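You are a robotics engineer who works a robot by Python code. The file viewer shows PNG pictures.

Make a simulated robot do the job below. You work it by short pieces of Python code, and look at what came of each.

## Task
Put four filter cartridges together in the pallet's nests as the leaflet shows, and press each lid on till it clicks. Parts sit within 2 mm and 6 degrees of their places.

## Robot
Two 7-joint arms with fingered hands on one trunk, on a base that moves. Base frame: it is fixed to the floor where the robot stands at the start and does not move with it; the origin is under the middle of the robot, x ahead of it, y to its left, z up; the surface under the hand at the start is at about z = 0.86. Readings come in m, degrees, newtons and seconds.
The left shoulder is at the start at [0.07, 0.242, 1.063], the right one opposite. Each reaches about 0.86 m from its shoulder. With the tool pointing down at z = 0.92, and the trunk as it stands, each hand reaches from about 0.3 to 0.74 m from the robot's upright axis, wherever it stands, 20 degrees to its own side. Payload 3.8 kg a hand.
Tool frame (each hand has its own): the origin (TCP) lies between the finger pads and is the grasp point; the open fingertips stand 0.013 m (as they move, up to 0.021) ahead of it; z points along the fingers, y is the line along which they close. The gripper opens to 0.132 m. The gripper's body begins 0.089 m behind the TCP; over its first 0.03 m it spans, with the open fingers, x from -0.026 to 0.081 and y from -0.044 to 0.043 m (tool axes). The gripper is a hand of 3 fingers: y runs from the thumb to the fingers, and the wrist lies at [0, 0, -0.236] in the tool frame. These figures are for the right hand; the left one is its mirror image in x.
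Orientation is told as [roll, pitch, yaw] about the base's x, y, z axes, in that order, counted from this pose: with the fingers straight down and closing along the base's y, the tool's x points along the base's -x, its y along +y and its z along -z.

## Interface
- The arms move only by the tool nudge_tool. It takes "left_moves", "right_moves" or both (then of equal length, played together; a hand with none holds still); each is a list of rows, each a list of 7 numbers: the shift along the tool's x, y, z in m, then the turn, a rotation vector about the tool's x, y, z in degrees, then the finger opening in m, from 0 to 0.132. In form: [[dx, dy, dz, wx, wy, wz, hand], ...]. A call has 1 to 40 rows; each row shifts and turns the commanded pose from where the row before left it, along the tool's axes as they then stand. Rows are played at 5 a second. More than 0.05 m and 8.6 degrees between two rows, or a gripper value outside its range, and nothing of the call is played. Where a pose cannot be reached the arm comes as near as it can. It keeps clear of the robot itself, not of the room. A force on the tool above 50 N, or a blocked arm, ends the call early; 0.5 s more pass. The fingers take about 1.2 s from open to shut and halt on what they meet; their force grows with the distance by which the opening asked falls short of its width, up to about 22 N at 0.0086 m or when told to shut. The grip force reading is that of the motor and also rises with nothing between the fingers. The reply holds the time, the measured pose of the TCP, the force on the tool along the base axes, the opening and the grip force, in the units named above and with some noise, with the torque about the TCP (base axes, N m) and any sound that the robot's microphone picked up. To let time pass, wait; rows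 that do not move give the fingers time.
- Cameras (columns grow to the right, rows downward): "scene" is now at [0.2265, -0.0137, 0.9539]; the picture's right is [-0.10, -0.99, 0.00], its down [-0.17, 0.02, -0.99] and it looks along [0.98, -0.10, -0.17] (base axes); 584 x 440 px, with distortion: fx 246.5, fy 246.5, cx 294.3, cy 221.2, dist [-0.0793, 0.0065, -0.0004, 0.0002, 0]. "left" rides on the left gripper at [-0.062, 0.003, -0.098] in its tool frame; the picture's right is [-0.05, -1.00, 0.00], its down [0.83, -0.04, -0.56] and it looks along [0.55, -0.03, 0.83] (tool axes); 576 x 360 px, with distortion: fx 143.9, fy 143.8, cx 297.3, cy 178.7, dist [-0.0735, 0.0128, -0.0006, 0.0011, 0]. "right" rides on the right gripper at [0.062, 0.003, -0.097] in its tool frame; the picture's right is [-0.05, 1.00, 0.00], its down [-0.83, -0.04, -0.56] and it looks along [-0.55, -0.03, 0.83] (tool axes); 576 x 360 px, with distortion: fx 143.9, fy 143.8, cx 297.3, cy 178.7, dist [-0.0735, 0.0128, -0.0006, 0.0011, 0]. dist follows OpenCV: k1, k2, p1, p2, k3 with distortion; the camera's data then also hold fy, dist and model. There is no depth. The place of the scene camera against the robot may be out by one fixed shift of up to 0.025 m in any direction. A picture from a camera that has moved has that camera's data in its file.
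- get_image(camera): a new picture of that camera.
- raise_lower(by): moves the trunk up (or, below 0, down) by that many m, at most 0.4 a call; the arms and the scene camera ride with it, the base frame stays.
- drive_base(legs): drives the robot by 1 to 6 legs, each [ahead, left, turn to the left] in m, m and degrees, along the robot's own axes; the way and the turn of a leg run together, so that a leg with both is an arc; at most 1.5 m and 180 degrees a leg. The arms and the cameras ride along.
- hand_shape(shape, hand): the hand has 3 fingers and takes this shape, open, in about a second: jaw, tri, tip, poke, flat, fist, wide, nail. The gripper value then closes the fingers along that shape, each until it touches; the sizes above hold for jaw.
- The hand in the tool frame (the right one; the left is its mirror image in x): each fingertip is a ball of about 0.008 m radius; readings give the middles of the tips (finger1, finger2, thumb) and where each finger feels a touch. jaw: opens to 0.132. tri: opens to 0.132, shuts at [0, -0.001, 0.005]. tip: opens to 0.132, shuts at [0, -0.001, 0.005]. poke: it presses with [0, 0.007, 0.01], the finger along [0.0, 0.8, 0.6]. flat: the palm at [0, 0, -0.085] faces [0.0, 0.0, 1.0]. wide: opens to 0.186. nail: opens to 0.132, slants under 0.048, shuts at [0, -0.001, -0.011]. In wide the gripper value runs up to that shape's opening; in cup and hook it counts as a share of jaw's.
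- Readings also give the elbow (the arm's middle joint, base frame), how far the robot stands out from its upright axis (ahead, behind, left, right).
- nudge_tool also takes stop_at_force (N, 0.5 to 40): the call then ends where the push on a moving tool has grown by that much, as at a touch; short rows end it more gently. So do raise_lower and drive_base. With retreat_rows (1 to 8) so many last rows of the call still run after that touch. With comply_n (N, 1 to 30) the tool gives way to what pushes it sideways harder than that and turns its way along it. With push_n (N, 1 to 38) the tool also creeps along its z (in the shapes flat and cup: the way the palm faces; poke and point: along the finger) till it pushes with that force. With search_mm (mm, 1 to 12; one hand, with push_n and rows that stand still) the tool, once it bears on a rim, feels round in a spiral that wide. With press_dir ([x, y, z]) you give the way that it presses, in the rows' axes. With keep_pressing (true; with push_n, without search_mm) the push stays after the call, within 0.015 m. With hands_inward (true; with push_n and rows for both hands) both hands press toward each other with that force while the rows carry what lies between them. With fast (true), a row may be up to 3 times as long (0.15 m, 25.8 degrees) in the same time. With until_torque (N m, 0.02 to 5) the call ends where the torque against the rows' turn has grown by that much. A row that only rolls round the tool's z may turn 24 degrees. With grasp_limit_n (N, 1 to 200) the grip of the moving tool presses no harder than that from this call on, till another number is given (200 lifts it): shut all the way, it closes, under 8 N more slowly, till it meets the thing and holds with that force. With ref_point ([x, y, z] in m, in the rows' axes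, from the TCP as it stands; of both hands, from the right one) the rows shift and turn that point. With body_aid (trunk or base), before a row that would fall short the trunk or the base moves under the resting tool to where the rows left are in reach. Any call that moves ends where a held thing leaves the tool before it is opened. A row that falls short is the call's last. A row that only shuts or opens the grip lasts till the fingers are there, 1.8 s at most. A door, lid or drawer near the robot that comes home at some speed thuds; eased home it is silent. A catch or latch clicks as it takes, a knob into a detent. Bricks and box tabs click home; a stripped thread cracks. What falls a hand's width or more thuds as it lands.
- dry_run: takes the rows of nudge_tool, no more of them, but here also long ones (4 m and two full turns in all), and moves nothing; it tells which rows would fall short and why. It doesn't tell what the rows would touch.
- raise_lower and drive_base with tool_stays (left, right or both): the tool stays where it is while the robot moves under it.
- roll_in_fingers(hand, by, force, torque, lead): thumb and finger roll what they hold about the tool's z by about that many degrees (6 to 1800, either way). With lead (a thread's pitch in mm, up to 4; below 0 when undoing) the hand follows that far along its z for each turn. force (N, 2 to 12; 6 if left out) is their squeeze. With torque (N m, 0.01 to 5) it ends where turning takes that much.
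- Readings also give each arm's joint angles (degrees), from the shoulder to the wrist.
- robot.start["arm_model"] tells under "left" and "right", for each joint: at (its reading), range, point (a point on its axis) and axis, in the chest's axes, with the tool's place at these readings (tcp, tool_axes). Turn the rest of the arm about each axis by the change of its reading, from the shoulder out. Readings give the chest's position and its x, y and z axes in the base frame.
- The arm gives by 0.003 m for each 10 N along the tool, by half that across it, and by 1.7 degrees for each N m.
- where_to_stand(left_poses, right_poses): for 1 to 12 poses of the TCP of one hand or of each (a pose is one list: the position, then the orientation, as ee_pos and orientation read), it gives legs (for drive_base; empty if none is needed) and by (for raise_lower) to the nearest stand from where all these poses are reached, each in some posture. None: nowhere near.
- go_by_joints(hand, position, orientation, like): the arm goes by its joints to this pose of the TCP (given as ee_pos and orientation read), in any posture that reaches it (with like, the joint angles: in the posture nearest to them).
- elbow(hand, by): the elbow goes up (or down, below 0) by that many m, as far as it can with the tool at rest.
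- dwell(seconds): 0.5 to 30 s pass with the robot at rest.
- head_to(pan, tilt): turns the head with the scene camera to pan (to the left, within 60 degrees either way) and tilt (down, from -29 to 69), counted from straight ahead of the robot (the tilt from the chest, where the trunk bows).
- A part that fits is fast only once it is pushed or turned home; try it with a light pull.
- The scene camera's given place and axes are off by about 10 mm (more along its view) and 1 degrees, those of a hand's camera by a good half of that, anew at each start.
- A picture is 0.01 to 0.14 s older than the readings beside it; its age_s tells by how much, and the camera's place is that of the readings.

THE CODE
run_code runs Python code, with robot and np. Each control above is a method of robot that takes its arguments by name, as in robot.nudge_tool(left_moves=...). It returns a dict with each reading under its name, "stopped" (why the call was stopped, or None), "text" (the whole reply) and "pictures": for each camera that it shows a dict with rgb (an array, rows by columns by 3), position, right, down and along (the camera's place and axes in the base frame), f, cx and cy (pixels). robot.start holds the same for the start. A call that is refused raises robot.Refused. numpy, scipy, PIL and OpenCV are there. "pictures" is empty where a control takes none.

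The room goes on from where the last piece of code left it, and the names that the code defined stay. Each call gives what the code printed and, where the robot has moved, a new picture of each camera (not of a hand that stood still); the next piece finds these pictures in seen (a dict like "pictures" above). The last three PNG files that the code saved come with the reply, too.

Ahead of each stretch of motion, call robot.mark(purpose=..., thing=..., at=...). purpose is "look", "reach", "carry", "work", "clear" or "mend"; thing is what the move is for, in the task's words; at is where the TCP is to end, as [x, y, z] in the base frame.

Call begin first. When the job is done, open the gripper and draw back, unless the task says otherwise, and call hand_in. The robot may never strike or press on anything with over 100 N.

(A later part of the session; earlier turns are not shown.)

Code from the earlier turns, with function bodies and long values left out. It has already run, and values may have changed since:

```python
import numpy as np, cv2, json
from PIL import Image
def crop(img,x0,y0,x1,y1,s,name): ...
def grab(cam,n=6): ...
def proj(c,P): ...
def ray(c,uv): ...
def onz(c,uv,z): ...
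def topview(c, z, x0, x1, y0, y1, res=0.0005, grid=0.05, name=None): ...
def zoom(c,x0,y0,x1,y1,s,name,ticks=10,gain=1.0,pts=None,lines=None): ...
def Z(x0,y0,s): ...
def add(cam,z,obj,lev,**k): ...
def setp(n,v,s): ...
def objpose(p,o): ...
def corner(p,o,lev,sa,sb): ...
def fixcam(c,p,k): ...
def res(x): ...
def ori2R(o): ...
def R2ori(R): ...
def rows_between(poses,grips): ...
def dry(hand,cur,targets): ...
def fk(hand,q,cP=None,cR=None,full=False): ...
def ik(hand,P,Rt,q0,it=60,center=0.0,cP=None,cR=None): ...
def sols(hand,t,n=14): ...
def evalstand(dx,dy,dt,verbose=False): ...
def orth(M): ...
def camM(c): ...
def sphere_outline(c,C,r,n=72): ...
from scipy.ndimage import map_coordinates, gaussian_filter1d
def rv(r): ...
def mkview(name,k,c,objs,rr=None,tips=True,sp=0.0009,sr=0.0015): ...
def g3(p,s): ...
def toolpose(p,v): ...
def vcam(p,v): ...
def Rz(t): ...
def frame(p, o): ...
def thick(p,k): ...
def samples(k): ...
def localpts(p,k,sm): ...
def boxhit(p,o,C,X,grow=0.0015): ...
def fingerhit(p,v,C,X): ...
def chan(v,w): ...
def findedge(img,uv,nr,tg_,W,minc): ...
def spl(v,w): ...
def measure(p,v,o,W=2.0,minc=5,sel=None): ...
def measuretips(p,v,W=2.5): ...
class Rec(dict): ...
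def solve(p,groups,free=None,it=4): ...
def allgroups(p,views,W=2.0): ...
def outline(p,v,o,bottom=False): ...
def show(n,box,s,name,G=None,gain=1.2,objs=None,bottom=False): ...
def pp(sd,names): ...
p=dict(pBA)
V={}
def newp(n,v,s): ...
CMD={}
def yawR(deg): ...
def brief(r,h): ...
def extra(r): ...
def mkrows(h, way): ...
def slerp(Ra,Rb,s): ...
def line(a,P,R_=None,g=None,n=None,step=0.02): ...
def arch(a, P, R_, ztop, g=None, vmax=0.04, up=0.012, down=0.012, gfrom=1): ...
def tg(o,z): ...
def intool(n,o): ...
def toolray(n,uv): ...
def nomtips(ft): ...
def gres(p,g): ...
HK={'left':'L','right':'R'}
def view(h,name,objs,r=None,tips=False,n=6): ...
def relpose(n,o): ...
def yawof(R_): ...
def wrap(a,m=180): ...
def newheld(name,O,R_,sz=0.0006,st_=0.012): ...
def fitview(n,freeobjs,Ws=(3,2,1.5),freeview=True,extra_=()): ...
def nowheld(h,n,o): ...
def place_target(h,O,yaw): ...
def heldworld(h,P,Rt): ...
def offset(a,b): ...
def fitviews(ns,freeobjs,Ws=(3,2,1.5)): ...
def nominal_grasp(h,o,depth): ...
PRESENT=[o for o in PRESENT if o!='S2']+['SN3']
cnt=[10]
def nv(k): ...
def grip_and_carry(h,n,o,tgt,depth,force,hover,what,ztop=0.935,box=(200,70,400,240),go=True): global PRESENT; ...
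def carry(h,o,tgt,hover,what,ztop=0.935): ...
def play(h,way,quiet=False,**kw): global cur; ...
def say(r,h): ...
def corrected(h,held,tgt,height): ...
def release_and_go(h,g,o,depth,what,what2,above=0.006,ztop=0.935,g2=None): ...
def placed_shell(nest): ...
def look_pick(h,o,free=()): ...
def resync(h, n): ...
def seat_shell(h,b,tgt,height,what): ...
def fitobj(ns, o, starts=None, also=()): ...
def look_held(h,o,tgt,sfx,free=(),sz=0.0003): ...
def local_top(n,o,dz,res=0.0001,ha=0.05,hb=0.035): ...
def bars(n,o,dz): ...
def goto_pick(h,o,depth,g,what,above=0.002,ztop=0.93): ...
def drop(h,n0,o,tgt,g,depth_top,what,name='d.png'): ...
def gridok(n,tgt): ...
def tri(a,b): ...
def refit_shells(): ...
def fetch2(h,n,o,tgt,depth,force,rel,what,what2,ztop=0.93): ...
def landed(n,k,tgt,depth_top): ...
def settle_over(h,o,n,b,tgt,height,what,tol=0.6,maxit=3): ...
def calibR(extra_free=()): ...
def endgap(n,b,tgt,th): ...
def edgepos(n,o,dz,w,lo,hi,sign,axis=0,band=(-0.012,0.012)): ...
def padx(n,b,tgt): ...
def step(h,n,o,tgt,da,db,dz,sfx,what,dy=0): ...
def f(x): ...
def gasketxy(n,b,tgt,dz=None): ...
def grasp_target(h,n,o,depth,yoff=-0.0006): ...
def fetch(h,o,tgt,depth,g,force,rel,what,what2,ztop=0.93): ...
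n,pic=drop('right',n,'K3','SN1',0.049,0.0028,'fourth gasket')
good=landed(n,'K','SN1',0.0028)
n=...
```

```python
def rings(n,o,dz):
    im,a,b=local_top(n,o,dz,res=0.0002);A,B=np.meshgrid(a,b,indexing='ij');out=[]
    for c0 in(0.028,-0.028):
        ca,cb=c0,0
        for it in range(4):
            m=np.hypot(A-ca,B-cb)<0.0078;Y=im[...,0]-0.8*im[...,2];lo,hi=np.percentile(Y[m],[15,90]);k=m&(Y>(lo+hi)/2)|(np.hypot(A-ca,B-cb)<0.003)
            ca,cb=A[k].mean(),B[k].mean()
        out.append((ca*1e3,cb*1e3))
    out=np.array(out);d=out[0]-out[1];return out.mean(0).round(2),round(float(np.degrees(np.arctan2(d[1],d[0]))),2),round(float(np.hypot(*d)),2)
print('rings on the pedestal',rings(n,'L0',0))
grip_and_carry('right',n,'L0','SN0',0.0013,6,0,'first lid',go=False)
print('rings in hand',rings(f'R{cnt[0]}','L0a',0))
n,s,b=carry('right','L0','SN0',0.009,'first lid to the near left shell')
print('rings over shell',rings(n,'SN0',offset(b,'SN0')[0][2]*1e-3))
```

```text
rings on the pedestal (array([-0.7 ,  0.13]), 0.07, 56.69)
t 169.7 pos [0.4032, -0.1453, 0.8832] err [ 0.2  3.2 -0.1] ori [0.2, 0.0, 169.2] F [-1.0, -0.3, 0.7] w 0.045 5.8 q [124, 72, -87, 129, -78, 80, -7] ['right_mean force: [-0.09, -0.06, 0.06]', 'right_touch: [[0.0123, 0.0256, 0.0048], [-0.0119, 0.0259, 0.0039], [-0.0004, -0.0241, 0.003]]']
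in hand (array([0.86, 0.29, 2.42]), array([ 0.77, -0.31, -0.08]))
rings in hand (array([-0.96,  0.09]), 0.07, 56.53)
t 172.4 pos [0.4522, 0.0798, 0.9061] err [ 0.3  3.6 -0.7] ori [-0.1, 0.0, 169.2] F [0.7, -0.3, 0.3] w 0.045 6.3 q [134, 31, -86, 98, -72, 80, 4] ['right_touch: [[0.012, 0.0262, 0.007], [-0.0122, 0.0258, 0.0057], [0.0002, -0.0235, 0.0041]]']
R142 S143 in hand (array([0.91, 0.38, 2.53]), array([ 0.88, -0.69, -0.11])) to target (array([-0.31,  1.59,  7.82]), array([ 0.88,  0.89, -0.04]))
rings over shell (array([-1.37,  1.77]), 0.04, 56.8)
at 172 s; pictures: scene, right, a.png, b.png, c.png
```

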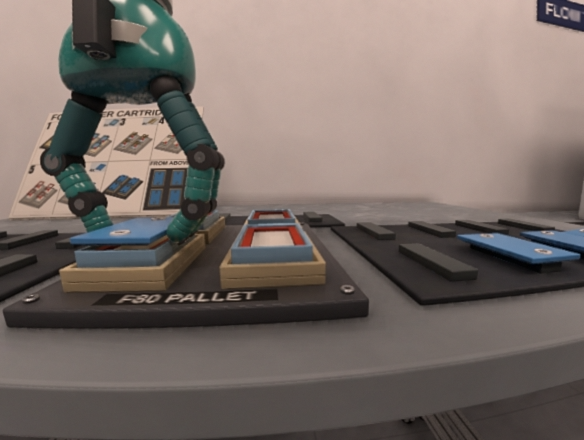

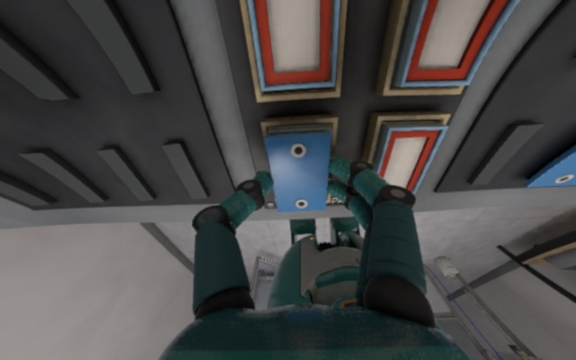

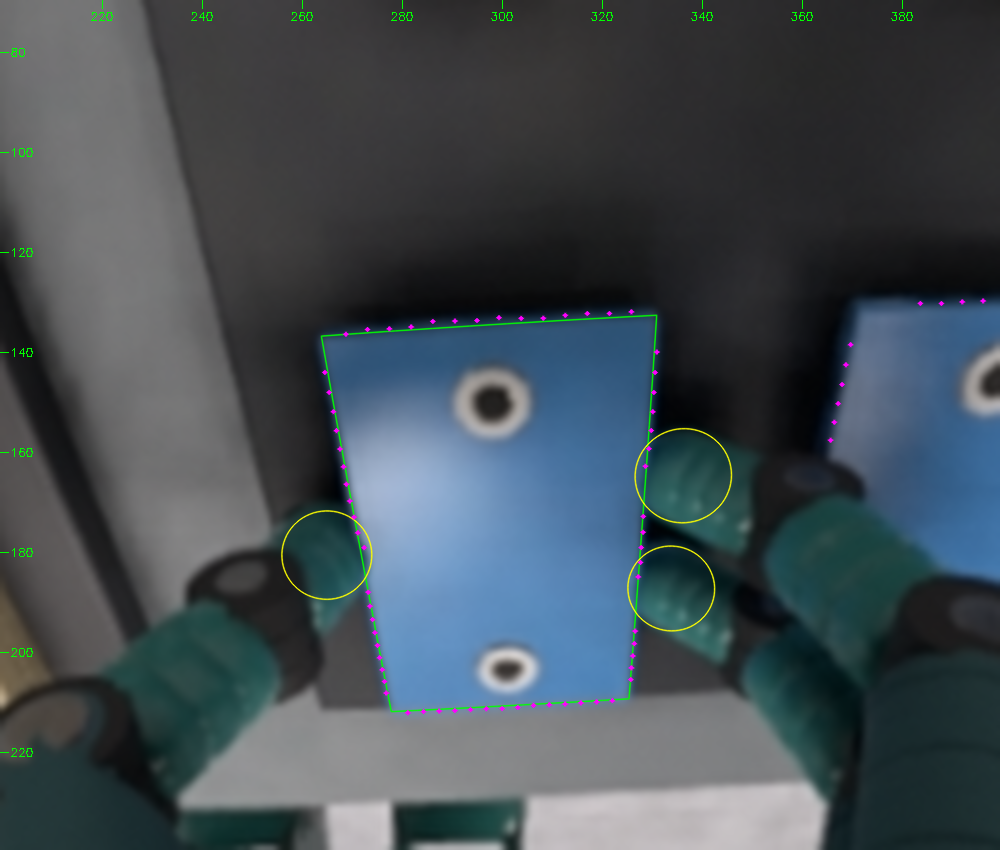

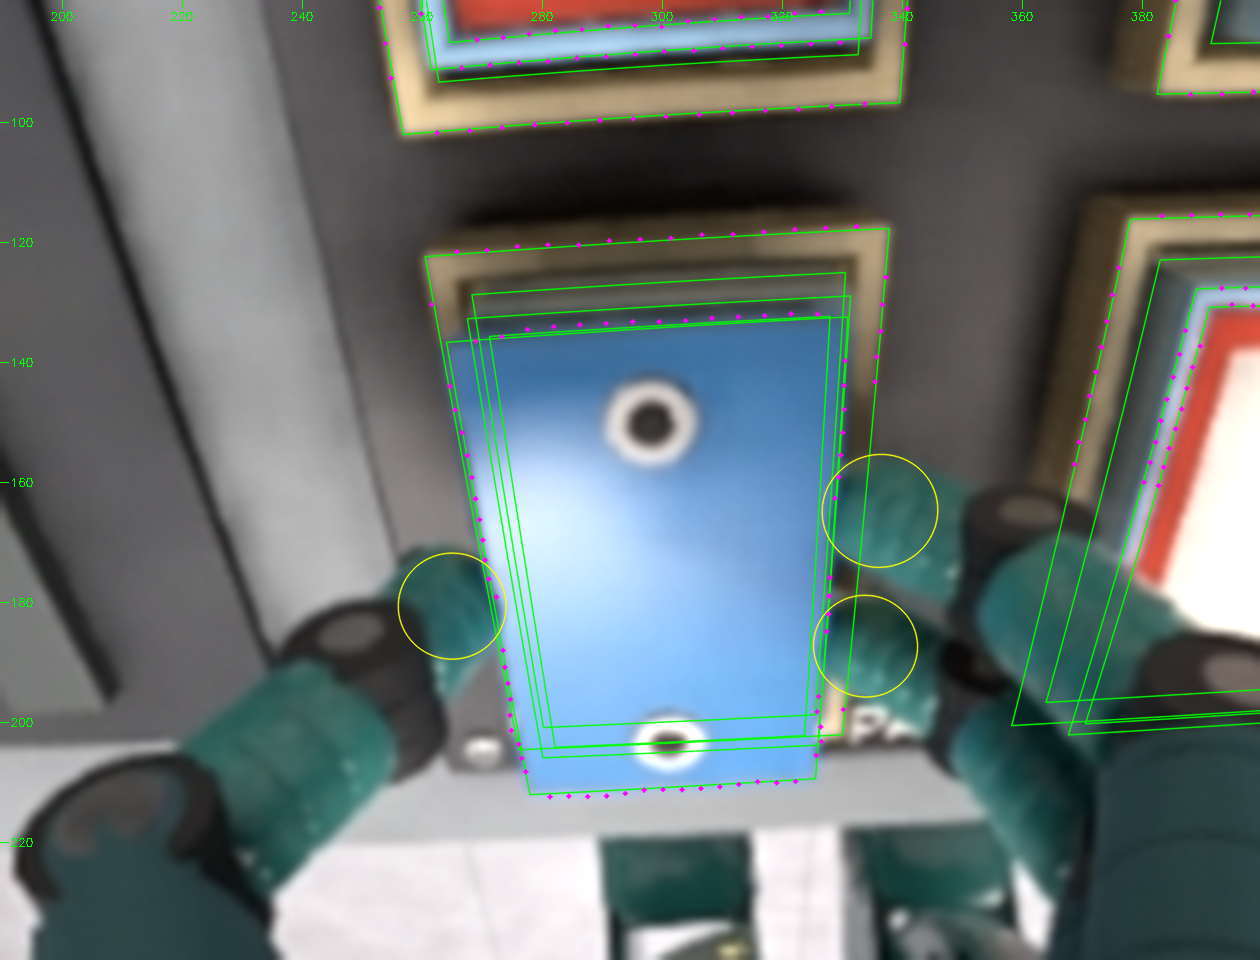

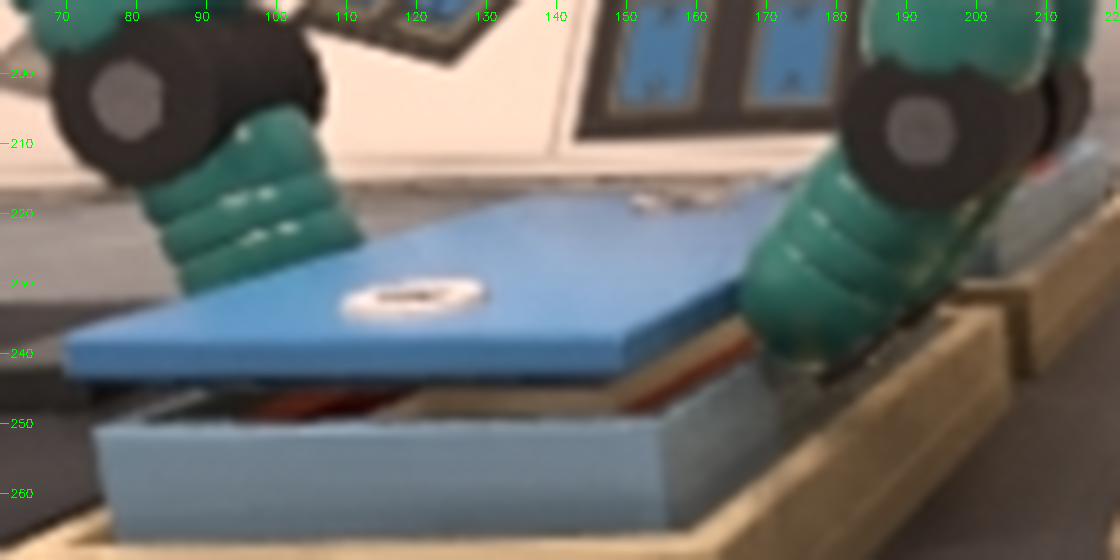

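```python
AIM={'L':np.zeros(2)}
def settle_lid(h,o,n,b,tgt,what,tol=0.45):
    for it,sfx in enumerate('cdef'):
        d,a=offset(b,tgt);rg=rings(n,tgt,d[2]*1e-3);e=np.array([(d[0]+rg[0][0]+0.85)/2,(d[1]+rg[0][1]-0.1)/2]);yw=(a[2]+rg[1])/2
        print('lid offset',e.round(2),round(yw,2),'height',d[2],'tilt',a[:2])
        if np.abs(e).max()<tol and abs(yw)<0.55: return n,b,True
        if it==3: return n,b,False
        L_=np.linalg.norm(e);st_=-e*max(0.62,1-0.6/L_);st_[np.abs(st_)<0.15]=0
        n,s,b=step(h,n,o,tgt,st_[0],st_[1],min(0,7.3-d[2]) if d[2]>7.9 else 0,sfx,what,dy=-yw if abs(yw)>0.45 else 0)
def set_lid(h,o,n,b,tgt,what):
    resync(h,n);d,a=offset(b,tgt);P,R_,g=CMD[h];dz=(d[2]-3.0)*1e-3
    robot.mark(purpose='carry',thing=what,at=(P-[0,0,dz]).tolist())
    r=play(h,[(P-[0,0,dz*s_],R_,0.0) for s_ in(0.4,0.7,0.9,1,1)],stop_at_force=3)
    return look_held(h,o,tgt,'g')
n,b,ok=settle_lid('right','L0',n,b,'SN0','first lid onto the near left shell');print(ok)
if ok: n,s,b=set_lid('right','L0',n,b,'SN0','first lid onto the near left shell')
```

```text
lid offset [-0.42  1.63] 0.0 height 7.82 tilt [0.88 0.89]
t 172.9 pos [0.4526, 0.0779, 0.9058] err [0.7 1.1 0. ] ori [-0.1, 0.0, 169.2] F [0.0, 1.2, -0.1] w 0.045 6.0 q [134, 31, -86, 98, -72, 80, 4] ['right_touch: [[0.0124, 0.026, 0.0051], [-0.0114, 0.0262, 0.0049], [-0.0002, -0.0237, 0.0034]]']
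R144 S145 in hand (array([0.82, 0.33, 2.64]), array([ 0.86, -0.65, -0.05])) to target (array([0.74, 1.72, 8.26]), array([ 0.9 ,  0.88, -0.11]))
lid offset [0.64 1.75] -0.04 height 8.26 tilt [0.9  0.88]
t 173.4 pos [0.4511, 0.0767, 0.9055] err [-1.3  0.   0.1] ori [-0.1, 0.0, 169.2] F [-0.2, -0.1, -0.2] w 0.045 5.5 q [134, 31, -86, 98, -72, 80, 4] ['right_touch: [[0.0121, 0.0255, 0.0054], [-0.0113, 0.0253, 0.0046], [0.0002, -0.0241, 0.0039]]']
R146 S147 in hand (array([0.76, 0.45, 2.59]), array([ 0.84, -0.52, -0.46])) to target (array([ 0.49, -0.4 ,  7.51]), array([0.9 , 0.73, 0.34]))
lid offset [ 0.44 -0.31] 0.21 height 7.51 tilt [0.9  0.73]
True
STOPPED stopped in row 5 (right hand): the force on the tool changed by as much as was asked; the commanded pose now lies on the row's line, as far along as the tool got
t 174.9 pos [0.4545, 0.0761, 0.9025] err [0. 0. 0.] ori [-0.1, 0.0, 169.2] F [0.4, -0.3, 1.3] w 0.0449 5.9 q [134, 31, -86, 98, -72, 80, 4] ['right_touch: [[0.0116, 0.0249, 0.0058], [-0.0117, 0.0253, 0.0049], [0.0005, -0.025, 0.0042]]', "stopped in row 5 (right hand): the force on the tool changed by as much as was asked; the commanded pose now lies on the row's line, as far along as the tool got"]
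R148 S149 in hand (array([0.04, 0.39, 2.53]), array([ 0.72, -0.24, -0.43])) to target (array([ 0.86, -0.47,  4.53]), array([0.74, 0.46, 0.28]))
at 175 s; pictures: scene, right, b.png, c.png
```

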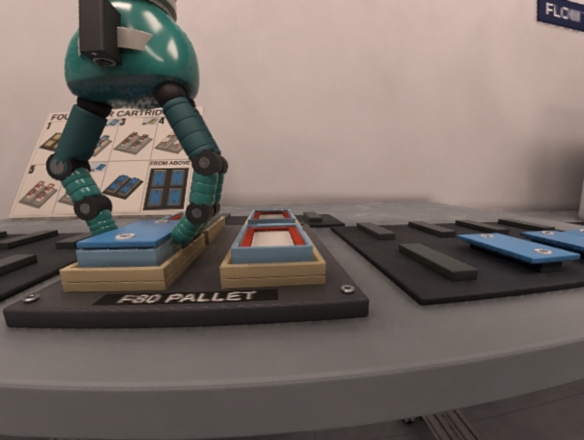

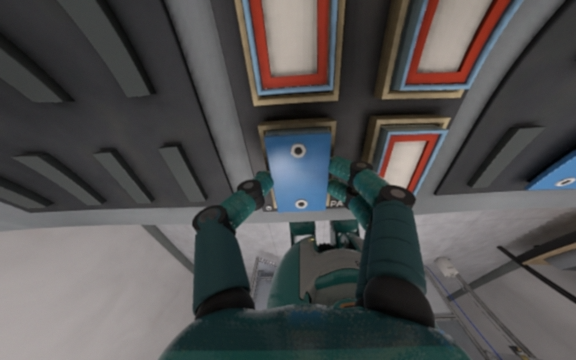

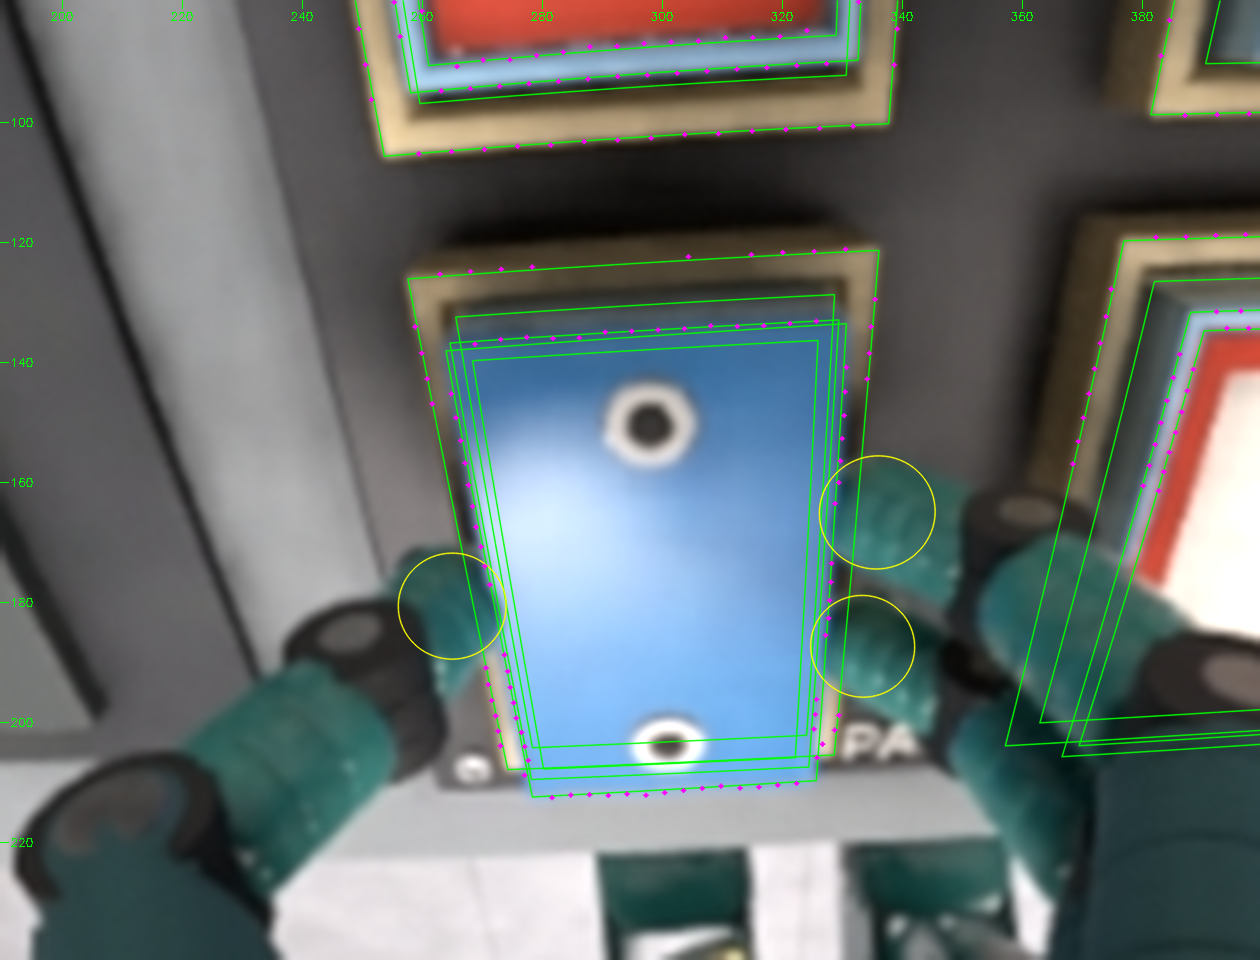

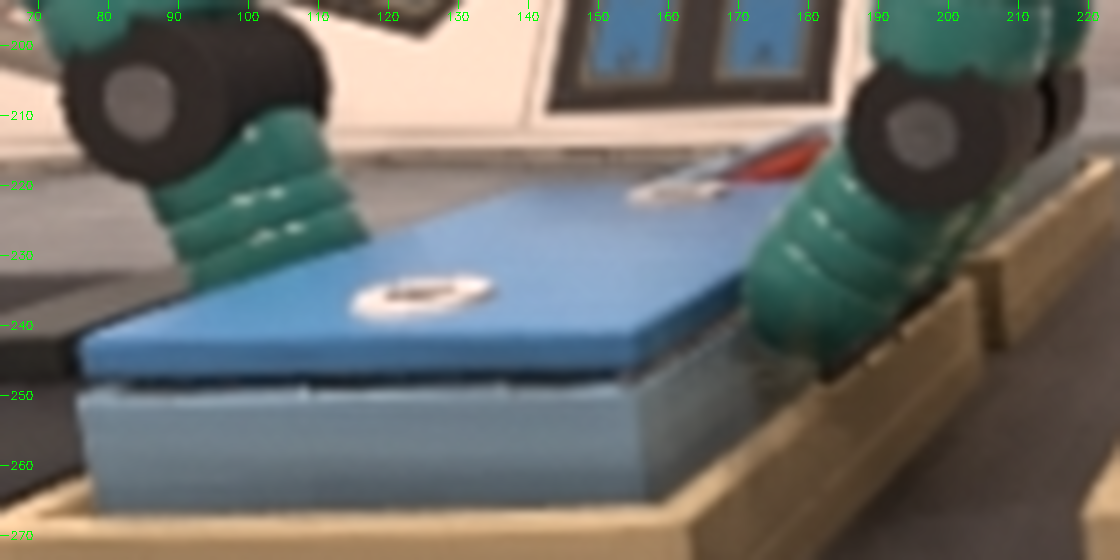

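```python
resync('right',n)
P,R_,_=CMD['right']
robot.mark(purpose='clear',thing='first lid',at=(P+[0,0,0.02]).tolist())
r=play('right',[(P,R_,0.060)])
def lid_check(h,tgt,name,pic='b.png',hand=True):
    O,Rb=frame(p,tgt);newheld(name,O+[0,0,0.004],Rb,sz=0.002,st_=0.02)
    ns=[]
    if hand: n=nv(HK[h]);view(h,n,PRESENT+[name]);ns.append(n)
    s=nv('S');mkview(s,'S',grab('scene',6),PRESENT+[name]);ns.append(s)
    G,sd=fitviews(ns,[name],Ws=(3,2,1.5));d,a=offset(name,tgt)
    print(ns,name,'to shell',d,a,'rings',rings(ns[0],tgt,d[2]*1e-3) if hand else '')
    u,w=proj(vcam(p,V[s]),O).astype(int)
    A=zoom(V[s]['c'],max(0,u-75),w-25,max(0,u-75)+150,w+35,10,None,gain=1.5,ticks=0);B=show(s,(max(0,u-75),w-25,max(0,u-75)+150,w+35),10,None,objs=[name,tgt],gain=1.5)
    Image.fromarray(np.vstack([A,B])).save(pic)
    return ns[0]
n=lid_check('right','SN0','LN0')
zoom(V[n]['c'],230,100,370,235,7,'a.png',gain=1.5)
```

```text
t 176.1 pos [0.4541, 0.0764, 0.9029] err [0.6 0.9 0.4] ori [-0.1, 0.0, 169.2] F [0.5, -0.4, 0.1] w 0.0593 0.0 q [134, 31, -86, 98, -73, 80, 4] ['right_mean force: [0.06, -0.05, 0.43]']
['R150', 'S151'] LN0 to shell [ 0.96 -0.32  5.32] [-0.13  0.1   0.03] rings (array([ 0.55, -0.18]), -0.11, 56.84)
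at 176 s; pictures: scene, right, b.png, a.png
```

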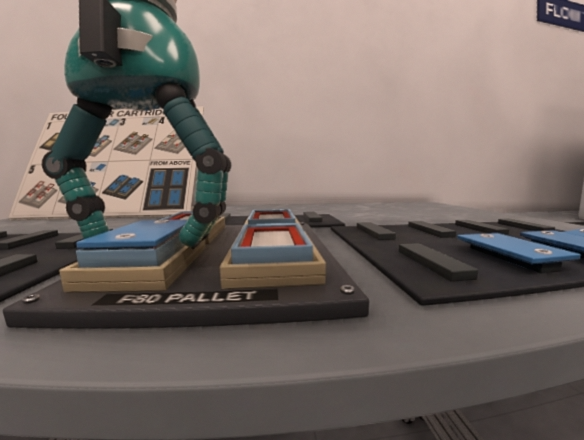

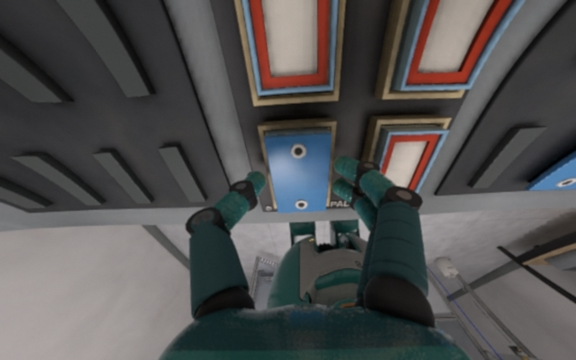

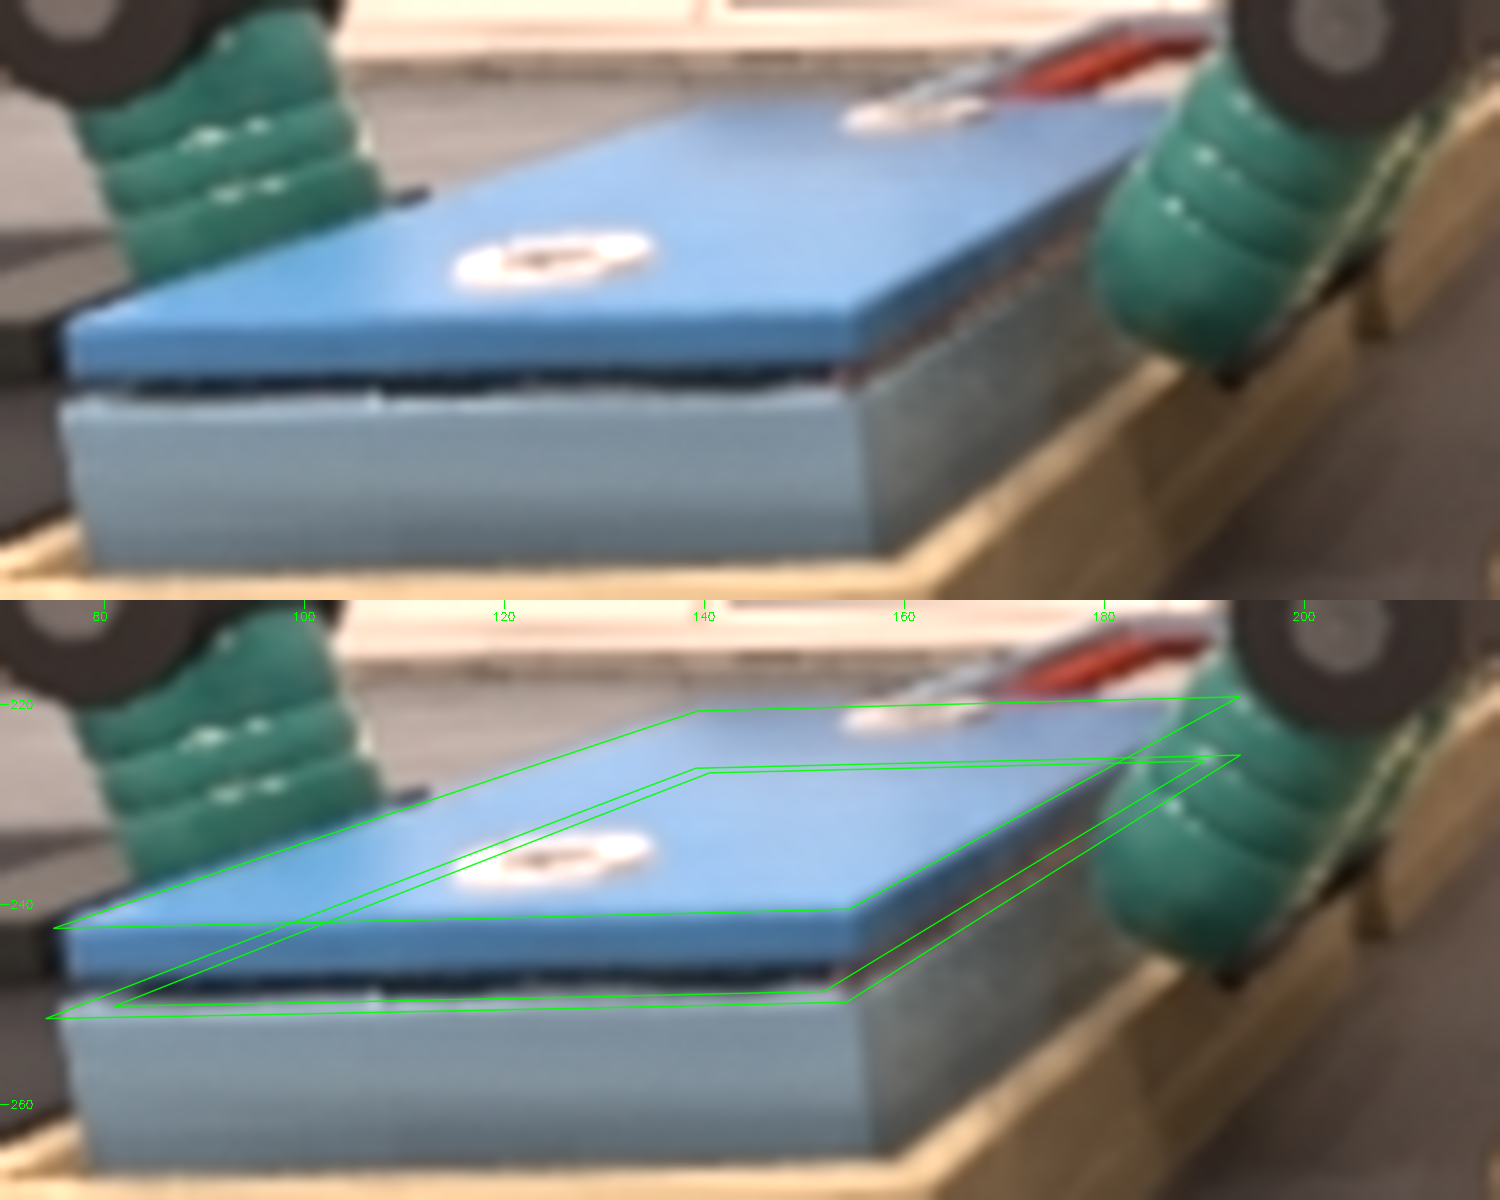

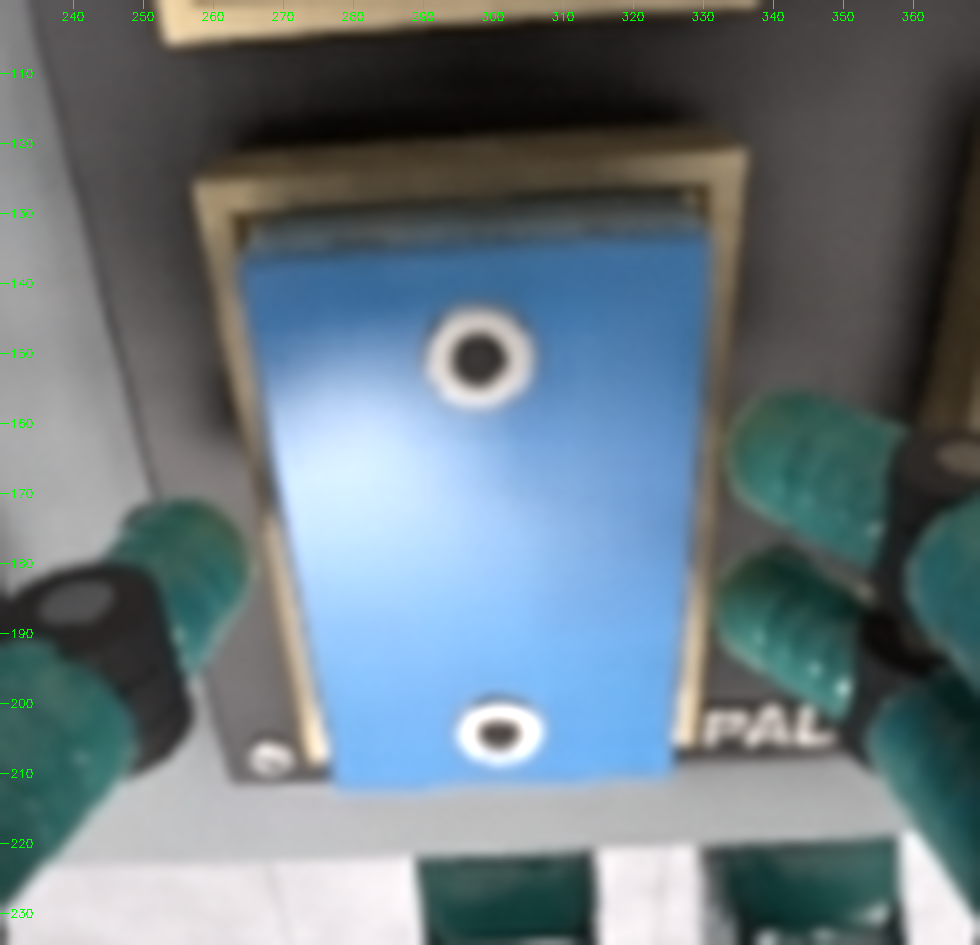

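```python
def wall_edges(s,o,z0=-0.002,z1=-0.006):
    # where the shell's upright corner edges stand in a scene picture, against the model (px), and how they move per mm
    v=V[s];c=vcam(p,v);O,R_=frame(p,o);rows=[];C=(c['position']-O)@R_
    cs=[(-1,1,+1),(-1,-1,-1)]+([(1,-1,-1)] if C[1]<-0.03 else [])
    out=[]
    for sa,sb,sg in cs:
        X=np.array([O+R_@np.array([sa*0.04,sb*0.025,z]) for z in np.linspace(z0,z1,7)]);uv=proj(c,X)
        t=np.arange(-3,3.01,0.1);img=spl(v,(-0.5,0.2,0.9))
        prof=np.mean([map_coordinates(img,[np.full_like(t,q[1]),q[0]+t],order=3,prefilter=False) for q in uv],0);g=np.abs(np.gradient(prof,t))
        J=[(proj(c,X[3]+R_[:,k]*1e-3)-uv[3])[0] for k in(0,1)]
        out.append((sa,sb,round(float(t[np.argmax(g)]),2),round(float(g.max())),np.round(J,2).tolist()))
    return out
for s_ in('S140','S143','S147','S149','S151'):
    fitviews([s_],[],Ws=(2,1.5));print(s_,wall_edges(s_,'SN0'))
ims=[]
for s_ in('S140','S151'):
    c=vcam(p,V[s_]);O,R_=frame(p,'N0');b_=np.arange(0.045,-0.045,-0.00006);z_=np.arange(0.018,-0.004,-0.00006);Zz,Bb=np.meshgrid(z_,b_,indexing='ij')
    uv=proj(c,O+np.stack([np.full_like(Zz,-0.04),Bb,Zz],-1)@R_.T).astype(np.float32);im=np.ascontiguousarray(np.clip(cv2.remap(c['f32'].astype(np.float32),uv[...,0],uv[...,1],cv2.INTER_CUBIC)*1.6,0,255).astype(np.uint8))
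    for q in(0.025,-0.025): cv2.line(im,(int((0.045-q)/0.00006),0),(int((0.045-q)/0.00006),400),(0,255,0),1)
    cv2.line(im,(0,int((0.018-0.0094)/0.00006)),(1500,int((0.018-0.0094)/0.00006)),(0,255,0),1);ims.append(im)
Image.fromarray(np.vstack(ims)).save('a.png')
```

```text
S140 [(-1, 1, -0.1, 21, [1.17, -1.54]), (-1, -1, 0.2, 9, [0.73, -1.64]), (1, -1, 1.2, 6, [0.32, -1.09])]
S143 [(-1, 1, -0.1, 24, [1.17, -1.54]), (-1, -1, -0.1, 11, [0.73, -1.64]), (1, -1, -0.1, 3, [0.32, -1.09])]
S147 [(-1, 1, -0.6, 21, [1.17, -1.54]), (-1, -1, -0.6, 13, [0.73, -1.64]), (1, -1, 3.0, 4, [0.32, -1.09])]
S149 [(-1, 1, 0.9, 24, [1.17, -1.53]), (-1, -1, 0.5, 10, [0.72, -1.64]), (1, -1, -2.2, 3, [0.32, -1.09])]
S151 [(-1, 1, 1.5, 24, [1.17, -1.54]), (-1, -1, 0.8, 12, [0.73, -1.64]), (1, -1, 0.0, 5, [0.32, -1.1])]
at 176 s; pictures: a.png
```

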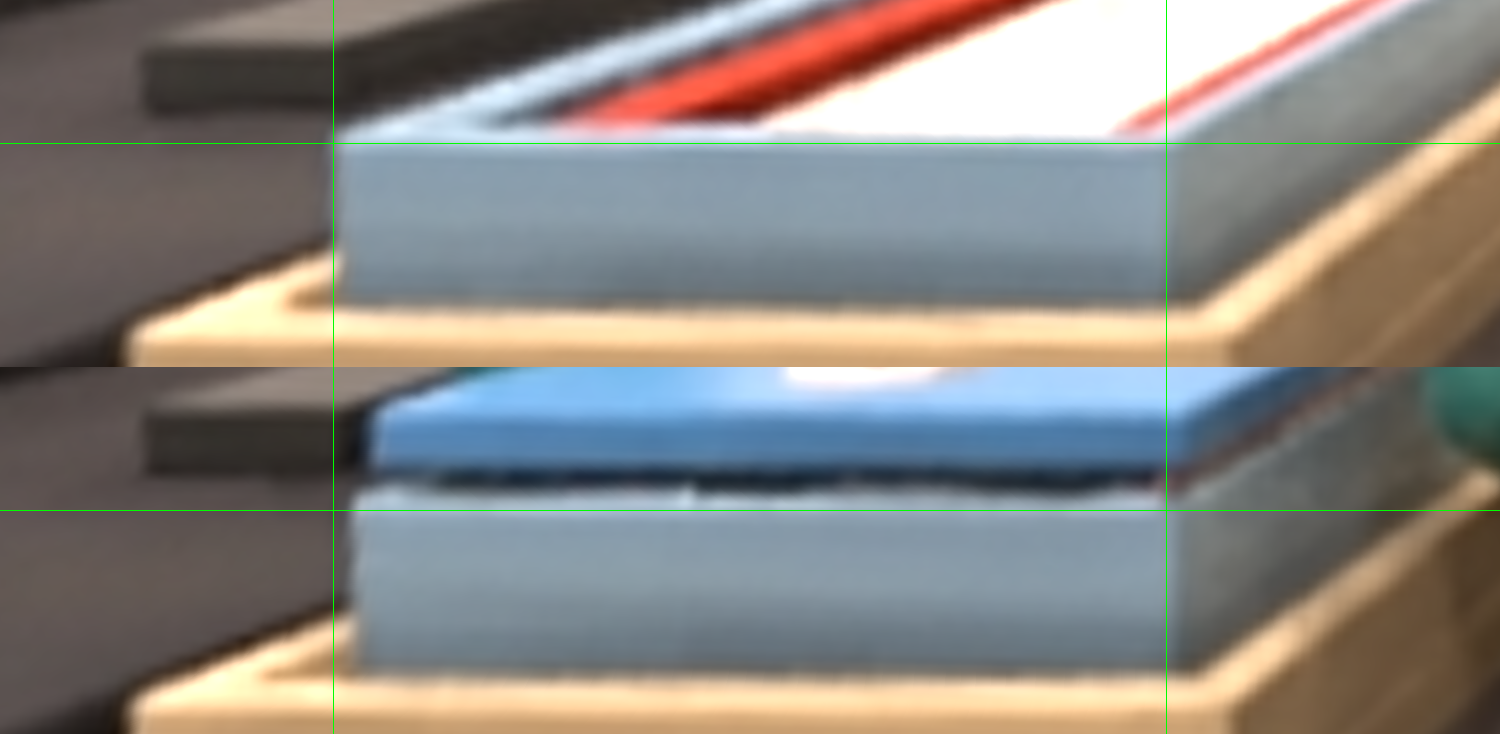

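```python
resync('right',n)
def press_rows(h,lid,travel=0.012):
    O,R_=frame(p,lid);Rt=yawR(yawof(R_)+180);Pc=O-Rt@np.array([0,0.005,0.0145])
    return Pc,Rt
Pc,Rt=press_rows('right','LN0');Rt=CMD['right'][1];P,R_,g=CMD['right']
robot.mark(purpose='reach',thing='top of the first lid',at=Pc.tolist())
H=Pc+[0,0,0.005]
way=[(P+[0,0,0.008],R_,g),(np.r_[P[:2],H[2]],R_,g),(H,Rt,0.0),(H,Rt,0.0),(H,Rt,0.0),(H,Rt,0.0)]
r=play('right',way,grasp_limit_n=200);print(r['right_fingertips'])
S=grab('scene',4);zoom(S,60,170,240,280,7,'a.png',gain=1.4)
```

```text
t 177.8 pos [0.4547, 0.0812, 0.9213] err [0.2 1.  1.1] ori [-0.1, 0.0, 169.2] F [-0.5, 0.0, -0.2] w 0.0235 0.1 q [135, 30, -85, 96, -71, 82, 3] ['right_mean force: [0.02, 0.28, -0.07]']
[[0.0117, 0.0225, 0.0056], [-0.0115, 0.0223, 0.0049], [0.0007, -0.0205, 0.0049]]
at 178 s; pictures: scene, right, a.png
```

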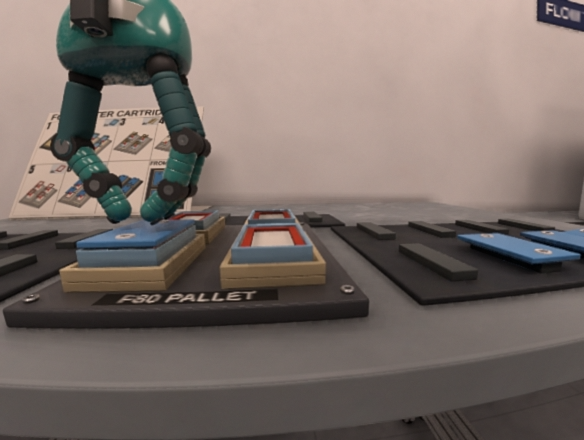

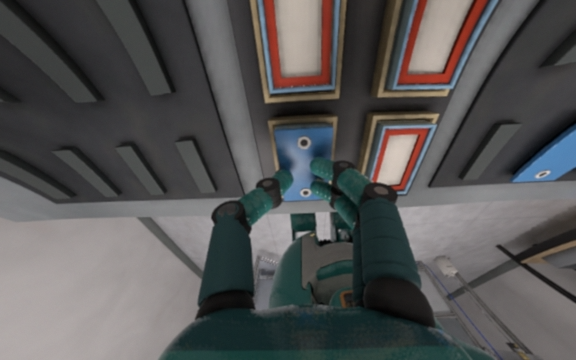

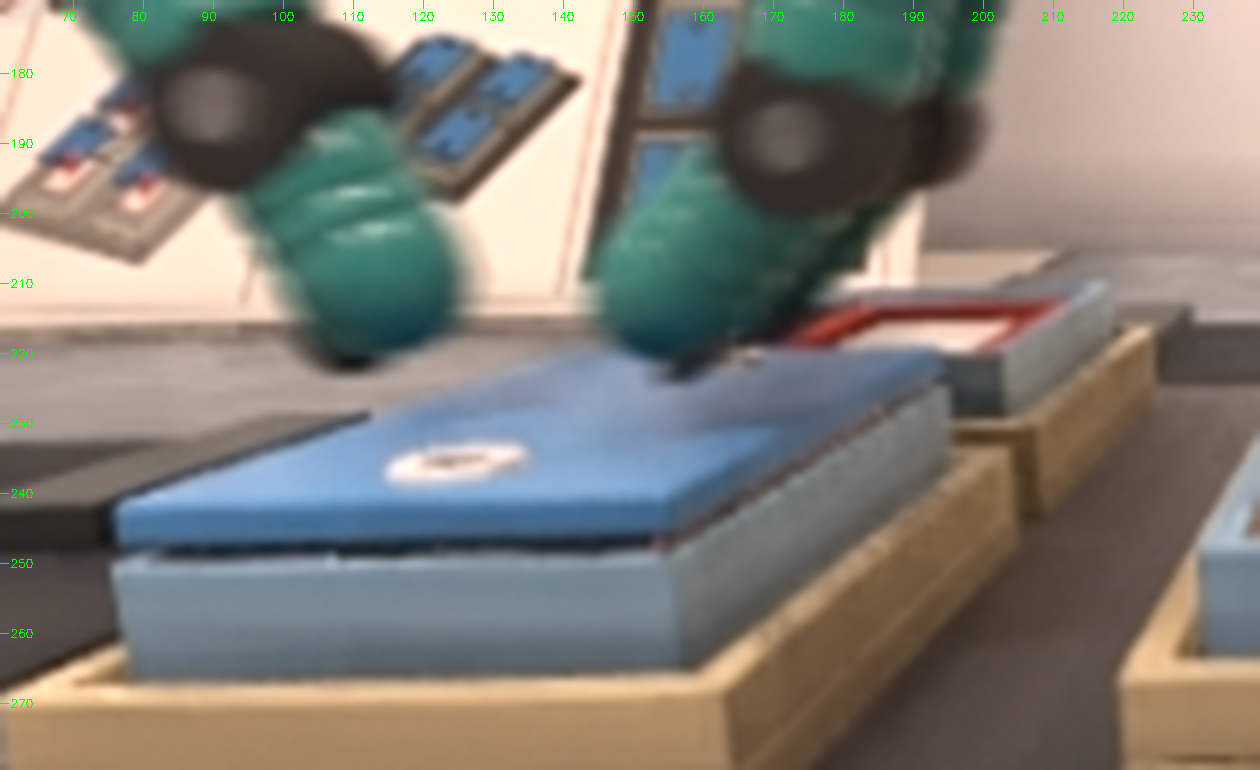

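```python
robot.mark(purpose='work',thing='press the first lid on till it clicks',at=(Pc-[0,0,0.002]).tolist())
P,R_,g=CMD['right']
ds=np.cumsum([0,0,0.002,0.002]+[0.0015]*8+[0])
r=play('right',[(P-[0,0,d_],R_,0.0) for d_ in ds],stop_at_force=20);print(r['text'])
S=grab('scene',4);zoom(S,60,170,240,280,7,'a.png',gain=1.4)
```

```text
t 180.9 pos [0.4544, 0.0815, 0.9121] err [-0.1  1.3  7.9] ori [-0.2, 0.1, 169.2] F [-1.8, -1.5, 15.8] w 0.0004 22.3 q [134, 30, -85, 97, -72, 81, 4] ['heard: snap']
t: 180.9
left_ee_pos: [0.5257, 0.3605, 0.972]
left_orientation: [0.1, 0.0, -10.9]
left_contact_force: [0.5, 0.0, -0.4]
left_torque: [-0.02, -0.01, 0.01]
left_grip_width: 0.0478
left_finger_force: 0.2
left_shape: jaw
left_fingertips: [[-0.0123, 0.0336, 0.0058], [0.0117, 0.0318, 0.0062], [-0.0004, -0.0336, 0.0052]]
left_joint angles: [99.3, 103.5, -55.2, 113.0, -71.2, 97.9, -53.0]
left_elbow: [0.3105, 0.5575, 1.1587]
right_ee_pos: [0.4544, 0.0815, 0.9121]
right_orientation: [-0.2, 0.1, 169.2]
right_contact_force: [-1.8, -1.5, 15.8]
right_torque: [-0.03, 0.05, 0.01]
right_grip_width: 0.0004
right_finger_force: 22.3
right_shape: jaw
right_fingertips: [[0.0115, 0.0032, 0.0032], [-0.0121, 0.0036, 0.0023], [0.0006, 0.0001, 0.0026]]
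right_joint angles: [134.4, 30.4, -85.2, 96.6, -72.0, 80.9, 3.7]
right_elbow: [0.3918, -0.2085, 1.1817]
right joints allow a turn about the tool's z of: [200.0, -180.0]
trunk travel left (down, up): [-0.371, 0.111]
robot x, y, heading: [0.035, 0.0702, -10.1]
stands out: [0.514, 0.28, 0.608, 0.3]
chest position: [0.079, 0.058, 1.071]
chest axes: [[0.876, -0.1579, -0.4558], [0.1776, 0.9841, 0.0004], [0.4485, -0.0813, 0.8901]]
head pan, tilt: [-5.9, 9.7]
heard: snap
at 181 s; pictures: scene, right, a.png
```

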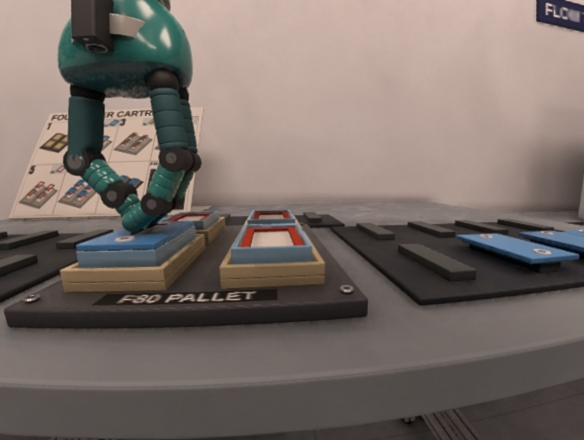

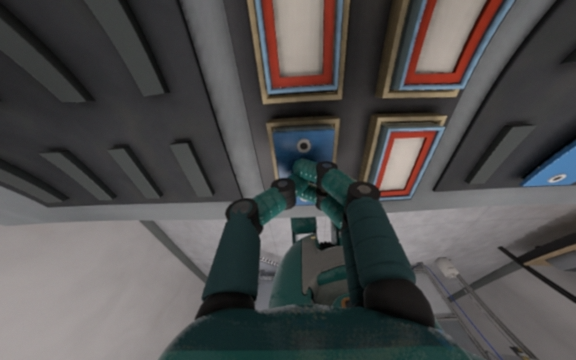

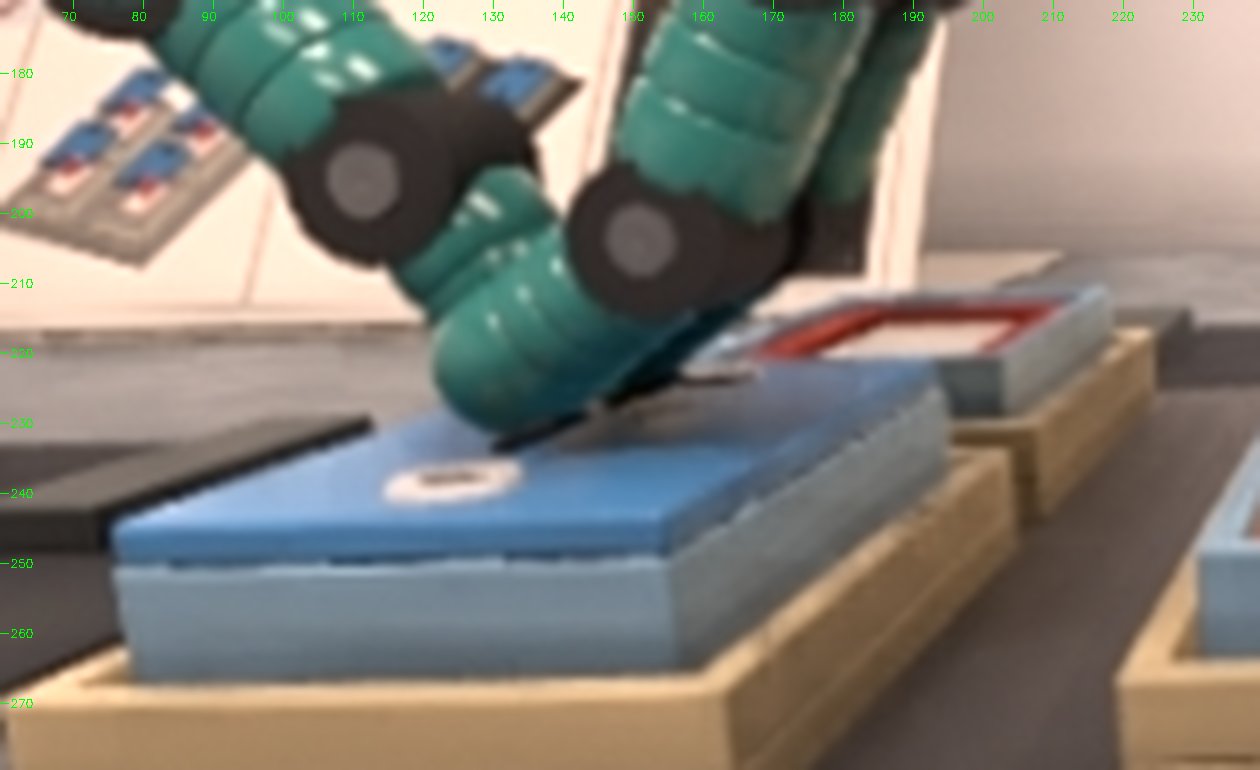

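```python
P,R_,g=CMD['right'];O,Rb=frame(p,'LN0');H=np.r_[O[:2]-(R_@np.array([0,-0.0003,0]))[:2],0.9185]
robot.mark(purpose='clear',thing='first lid',at=H.tolist())
r=play('right',[(P+[0,0,0.007],R_,0.0),(np.r_[P[:2],0.9175],R_,0.0),(H,R_,0.062),(H,R_,0.062)]+[(H,R_,0.062)]*5)
n=lid_check('right','SN0','LN0');print('to nest',offset('LN0','N0'),wall_edges(f'S{cnt[0]}','SN0'))
show(n,(230,100,370,235),7,'a.png',gain=1.5,objs=['LN0','N0'])
```

```text
t 182.8 pos [0.4537, 0.0759, 0.9198] err [0.2 0.9 1.3] ori [0.0, -0.2, 169.2] F [-0.1, 0.4, -0.8] w 0.0615 0.0 q [135, 32, -85, 97, -71, 82, 4] ['right_mean force: [-0.12, -0.09, 0.01]']
['R152', 'S153'] LN0 to shell [ 0.9  -0.38  4.23] [-0.19 -0.14  0.06] rings (array([ 0.43, -0.12]), -0.07, 56.69)
to nest (array([ 1.21, -0.24, 13.63]), array([-0.19, -0.14,  0.11])) [(-1, 1, 2.0, 24, [1.17, -1.54]), (-1, -1, 1.3, 10, [0.73, -1.64]), (1, -1, 1.7, 5, [0.32, -1.1])]
at 183 s; pictures: scene, right, b.png, a.png
```

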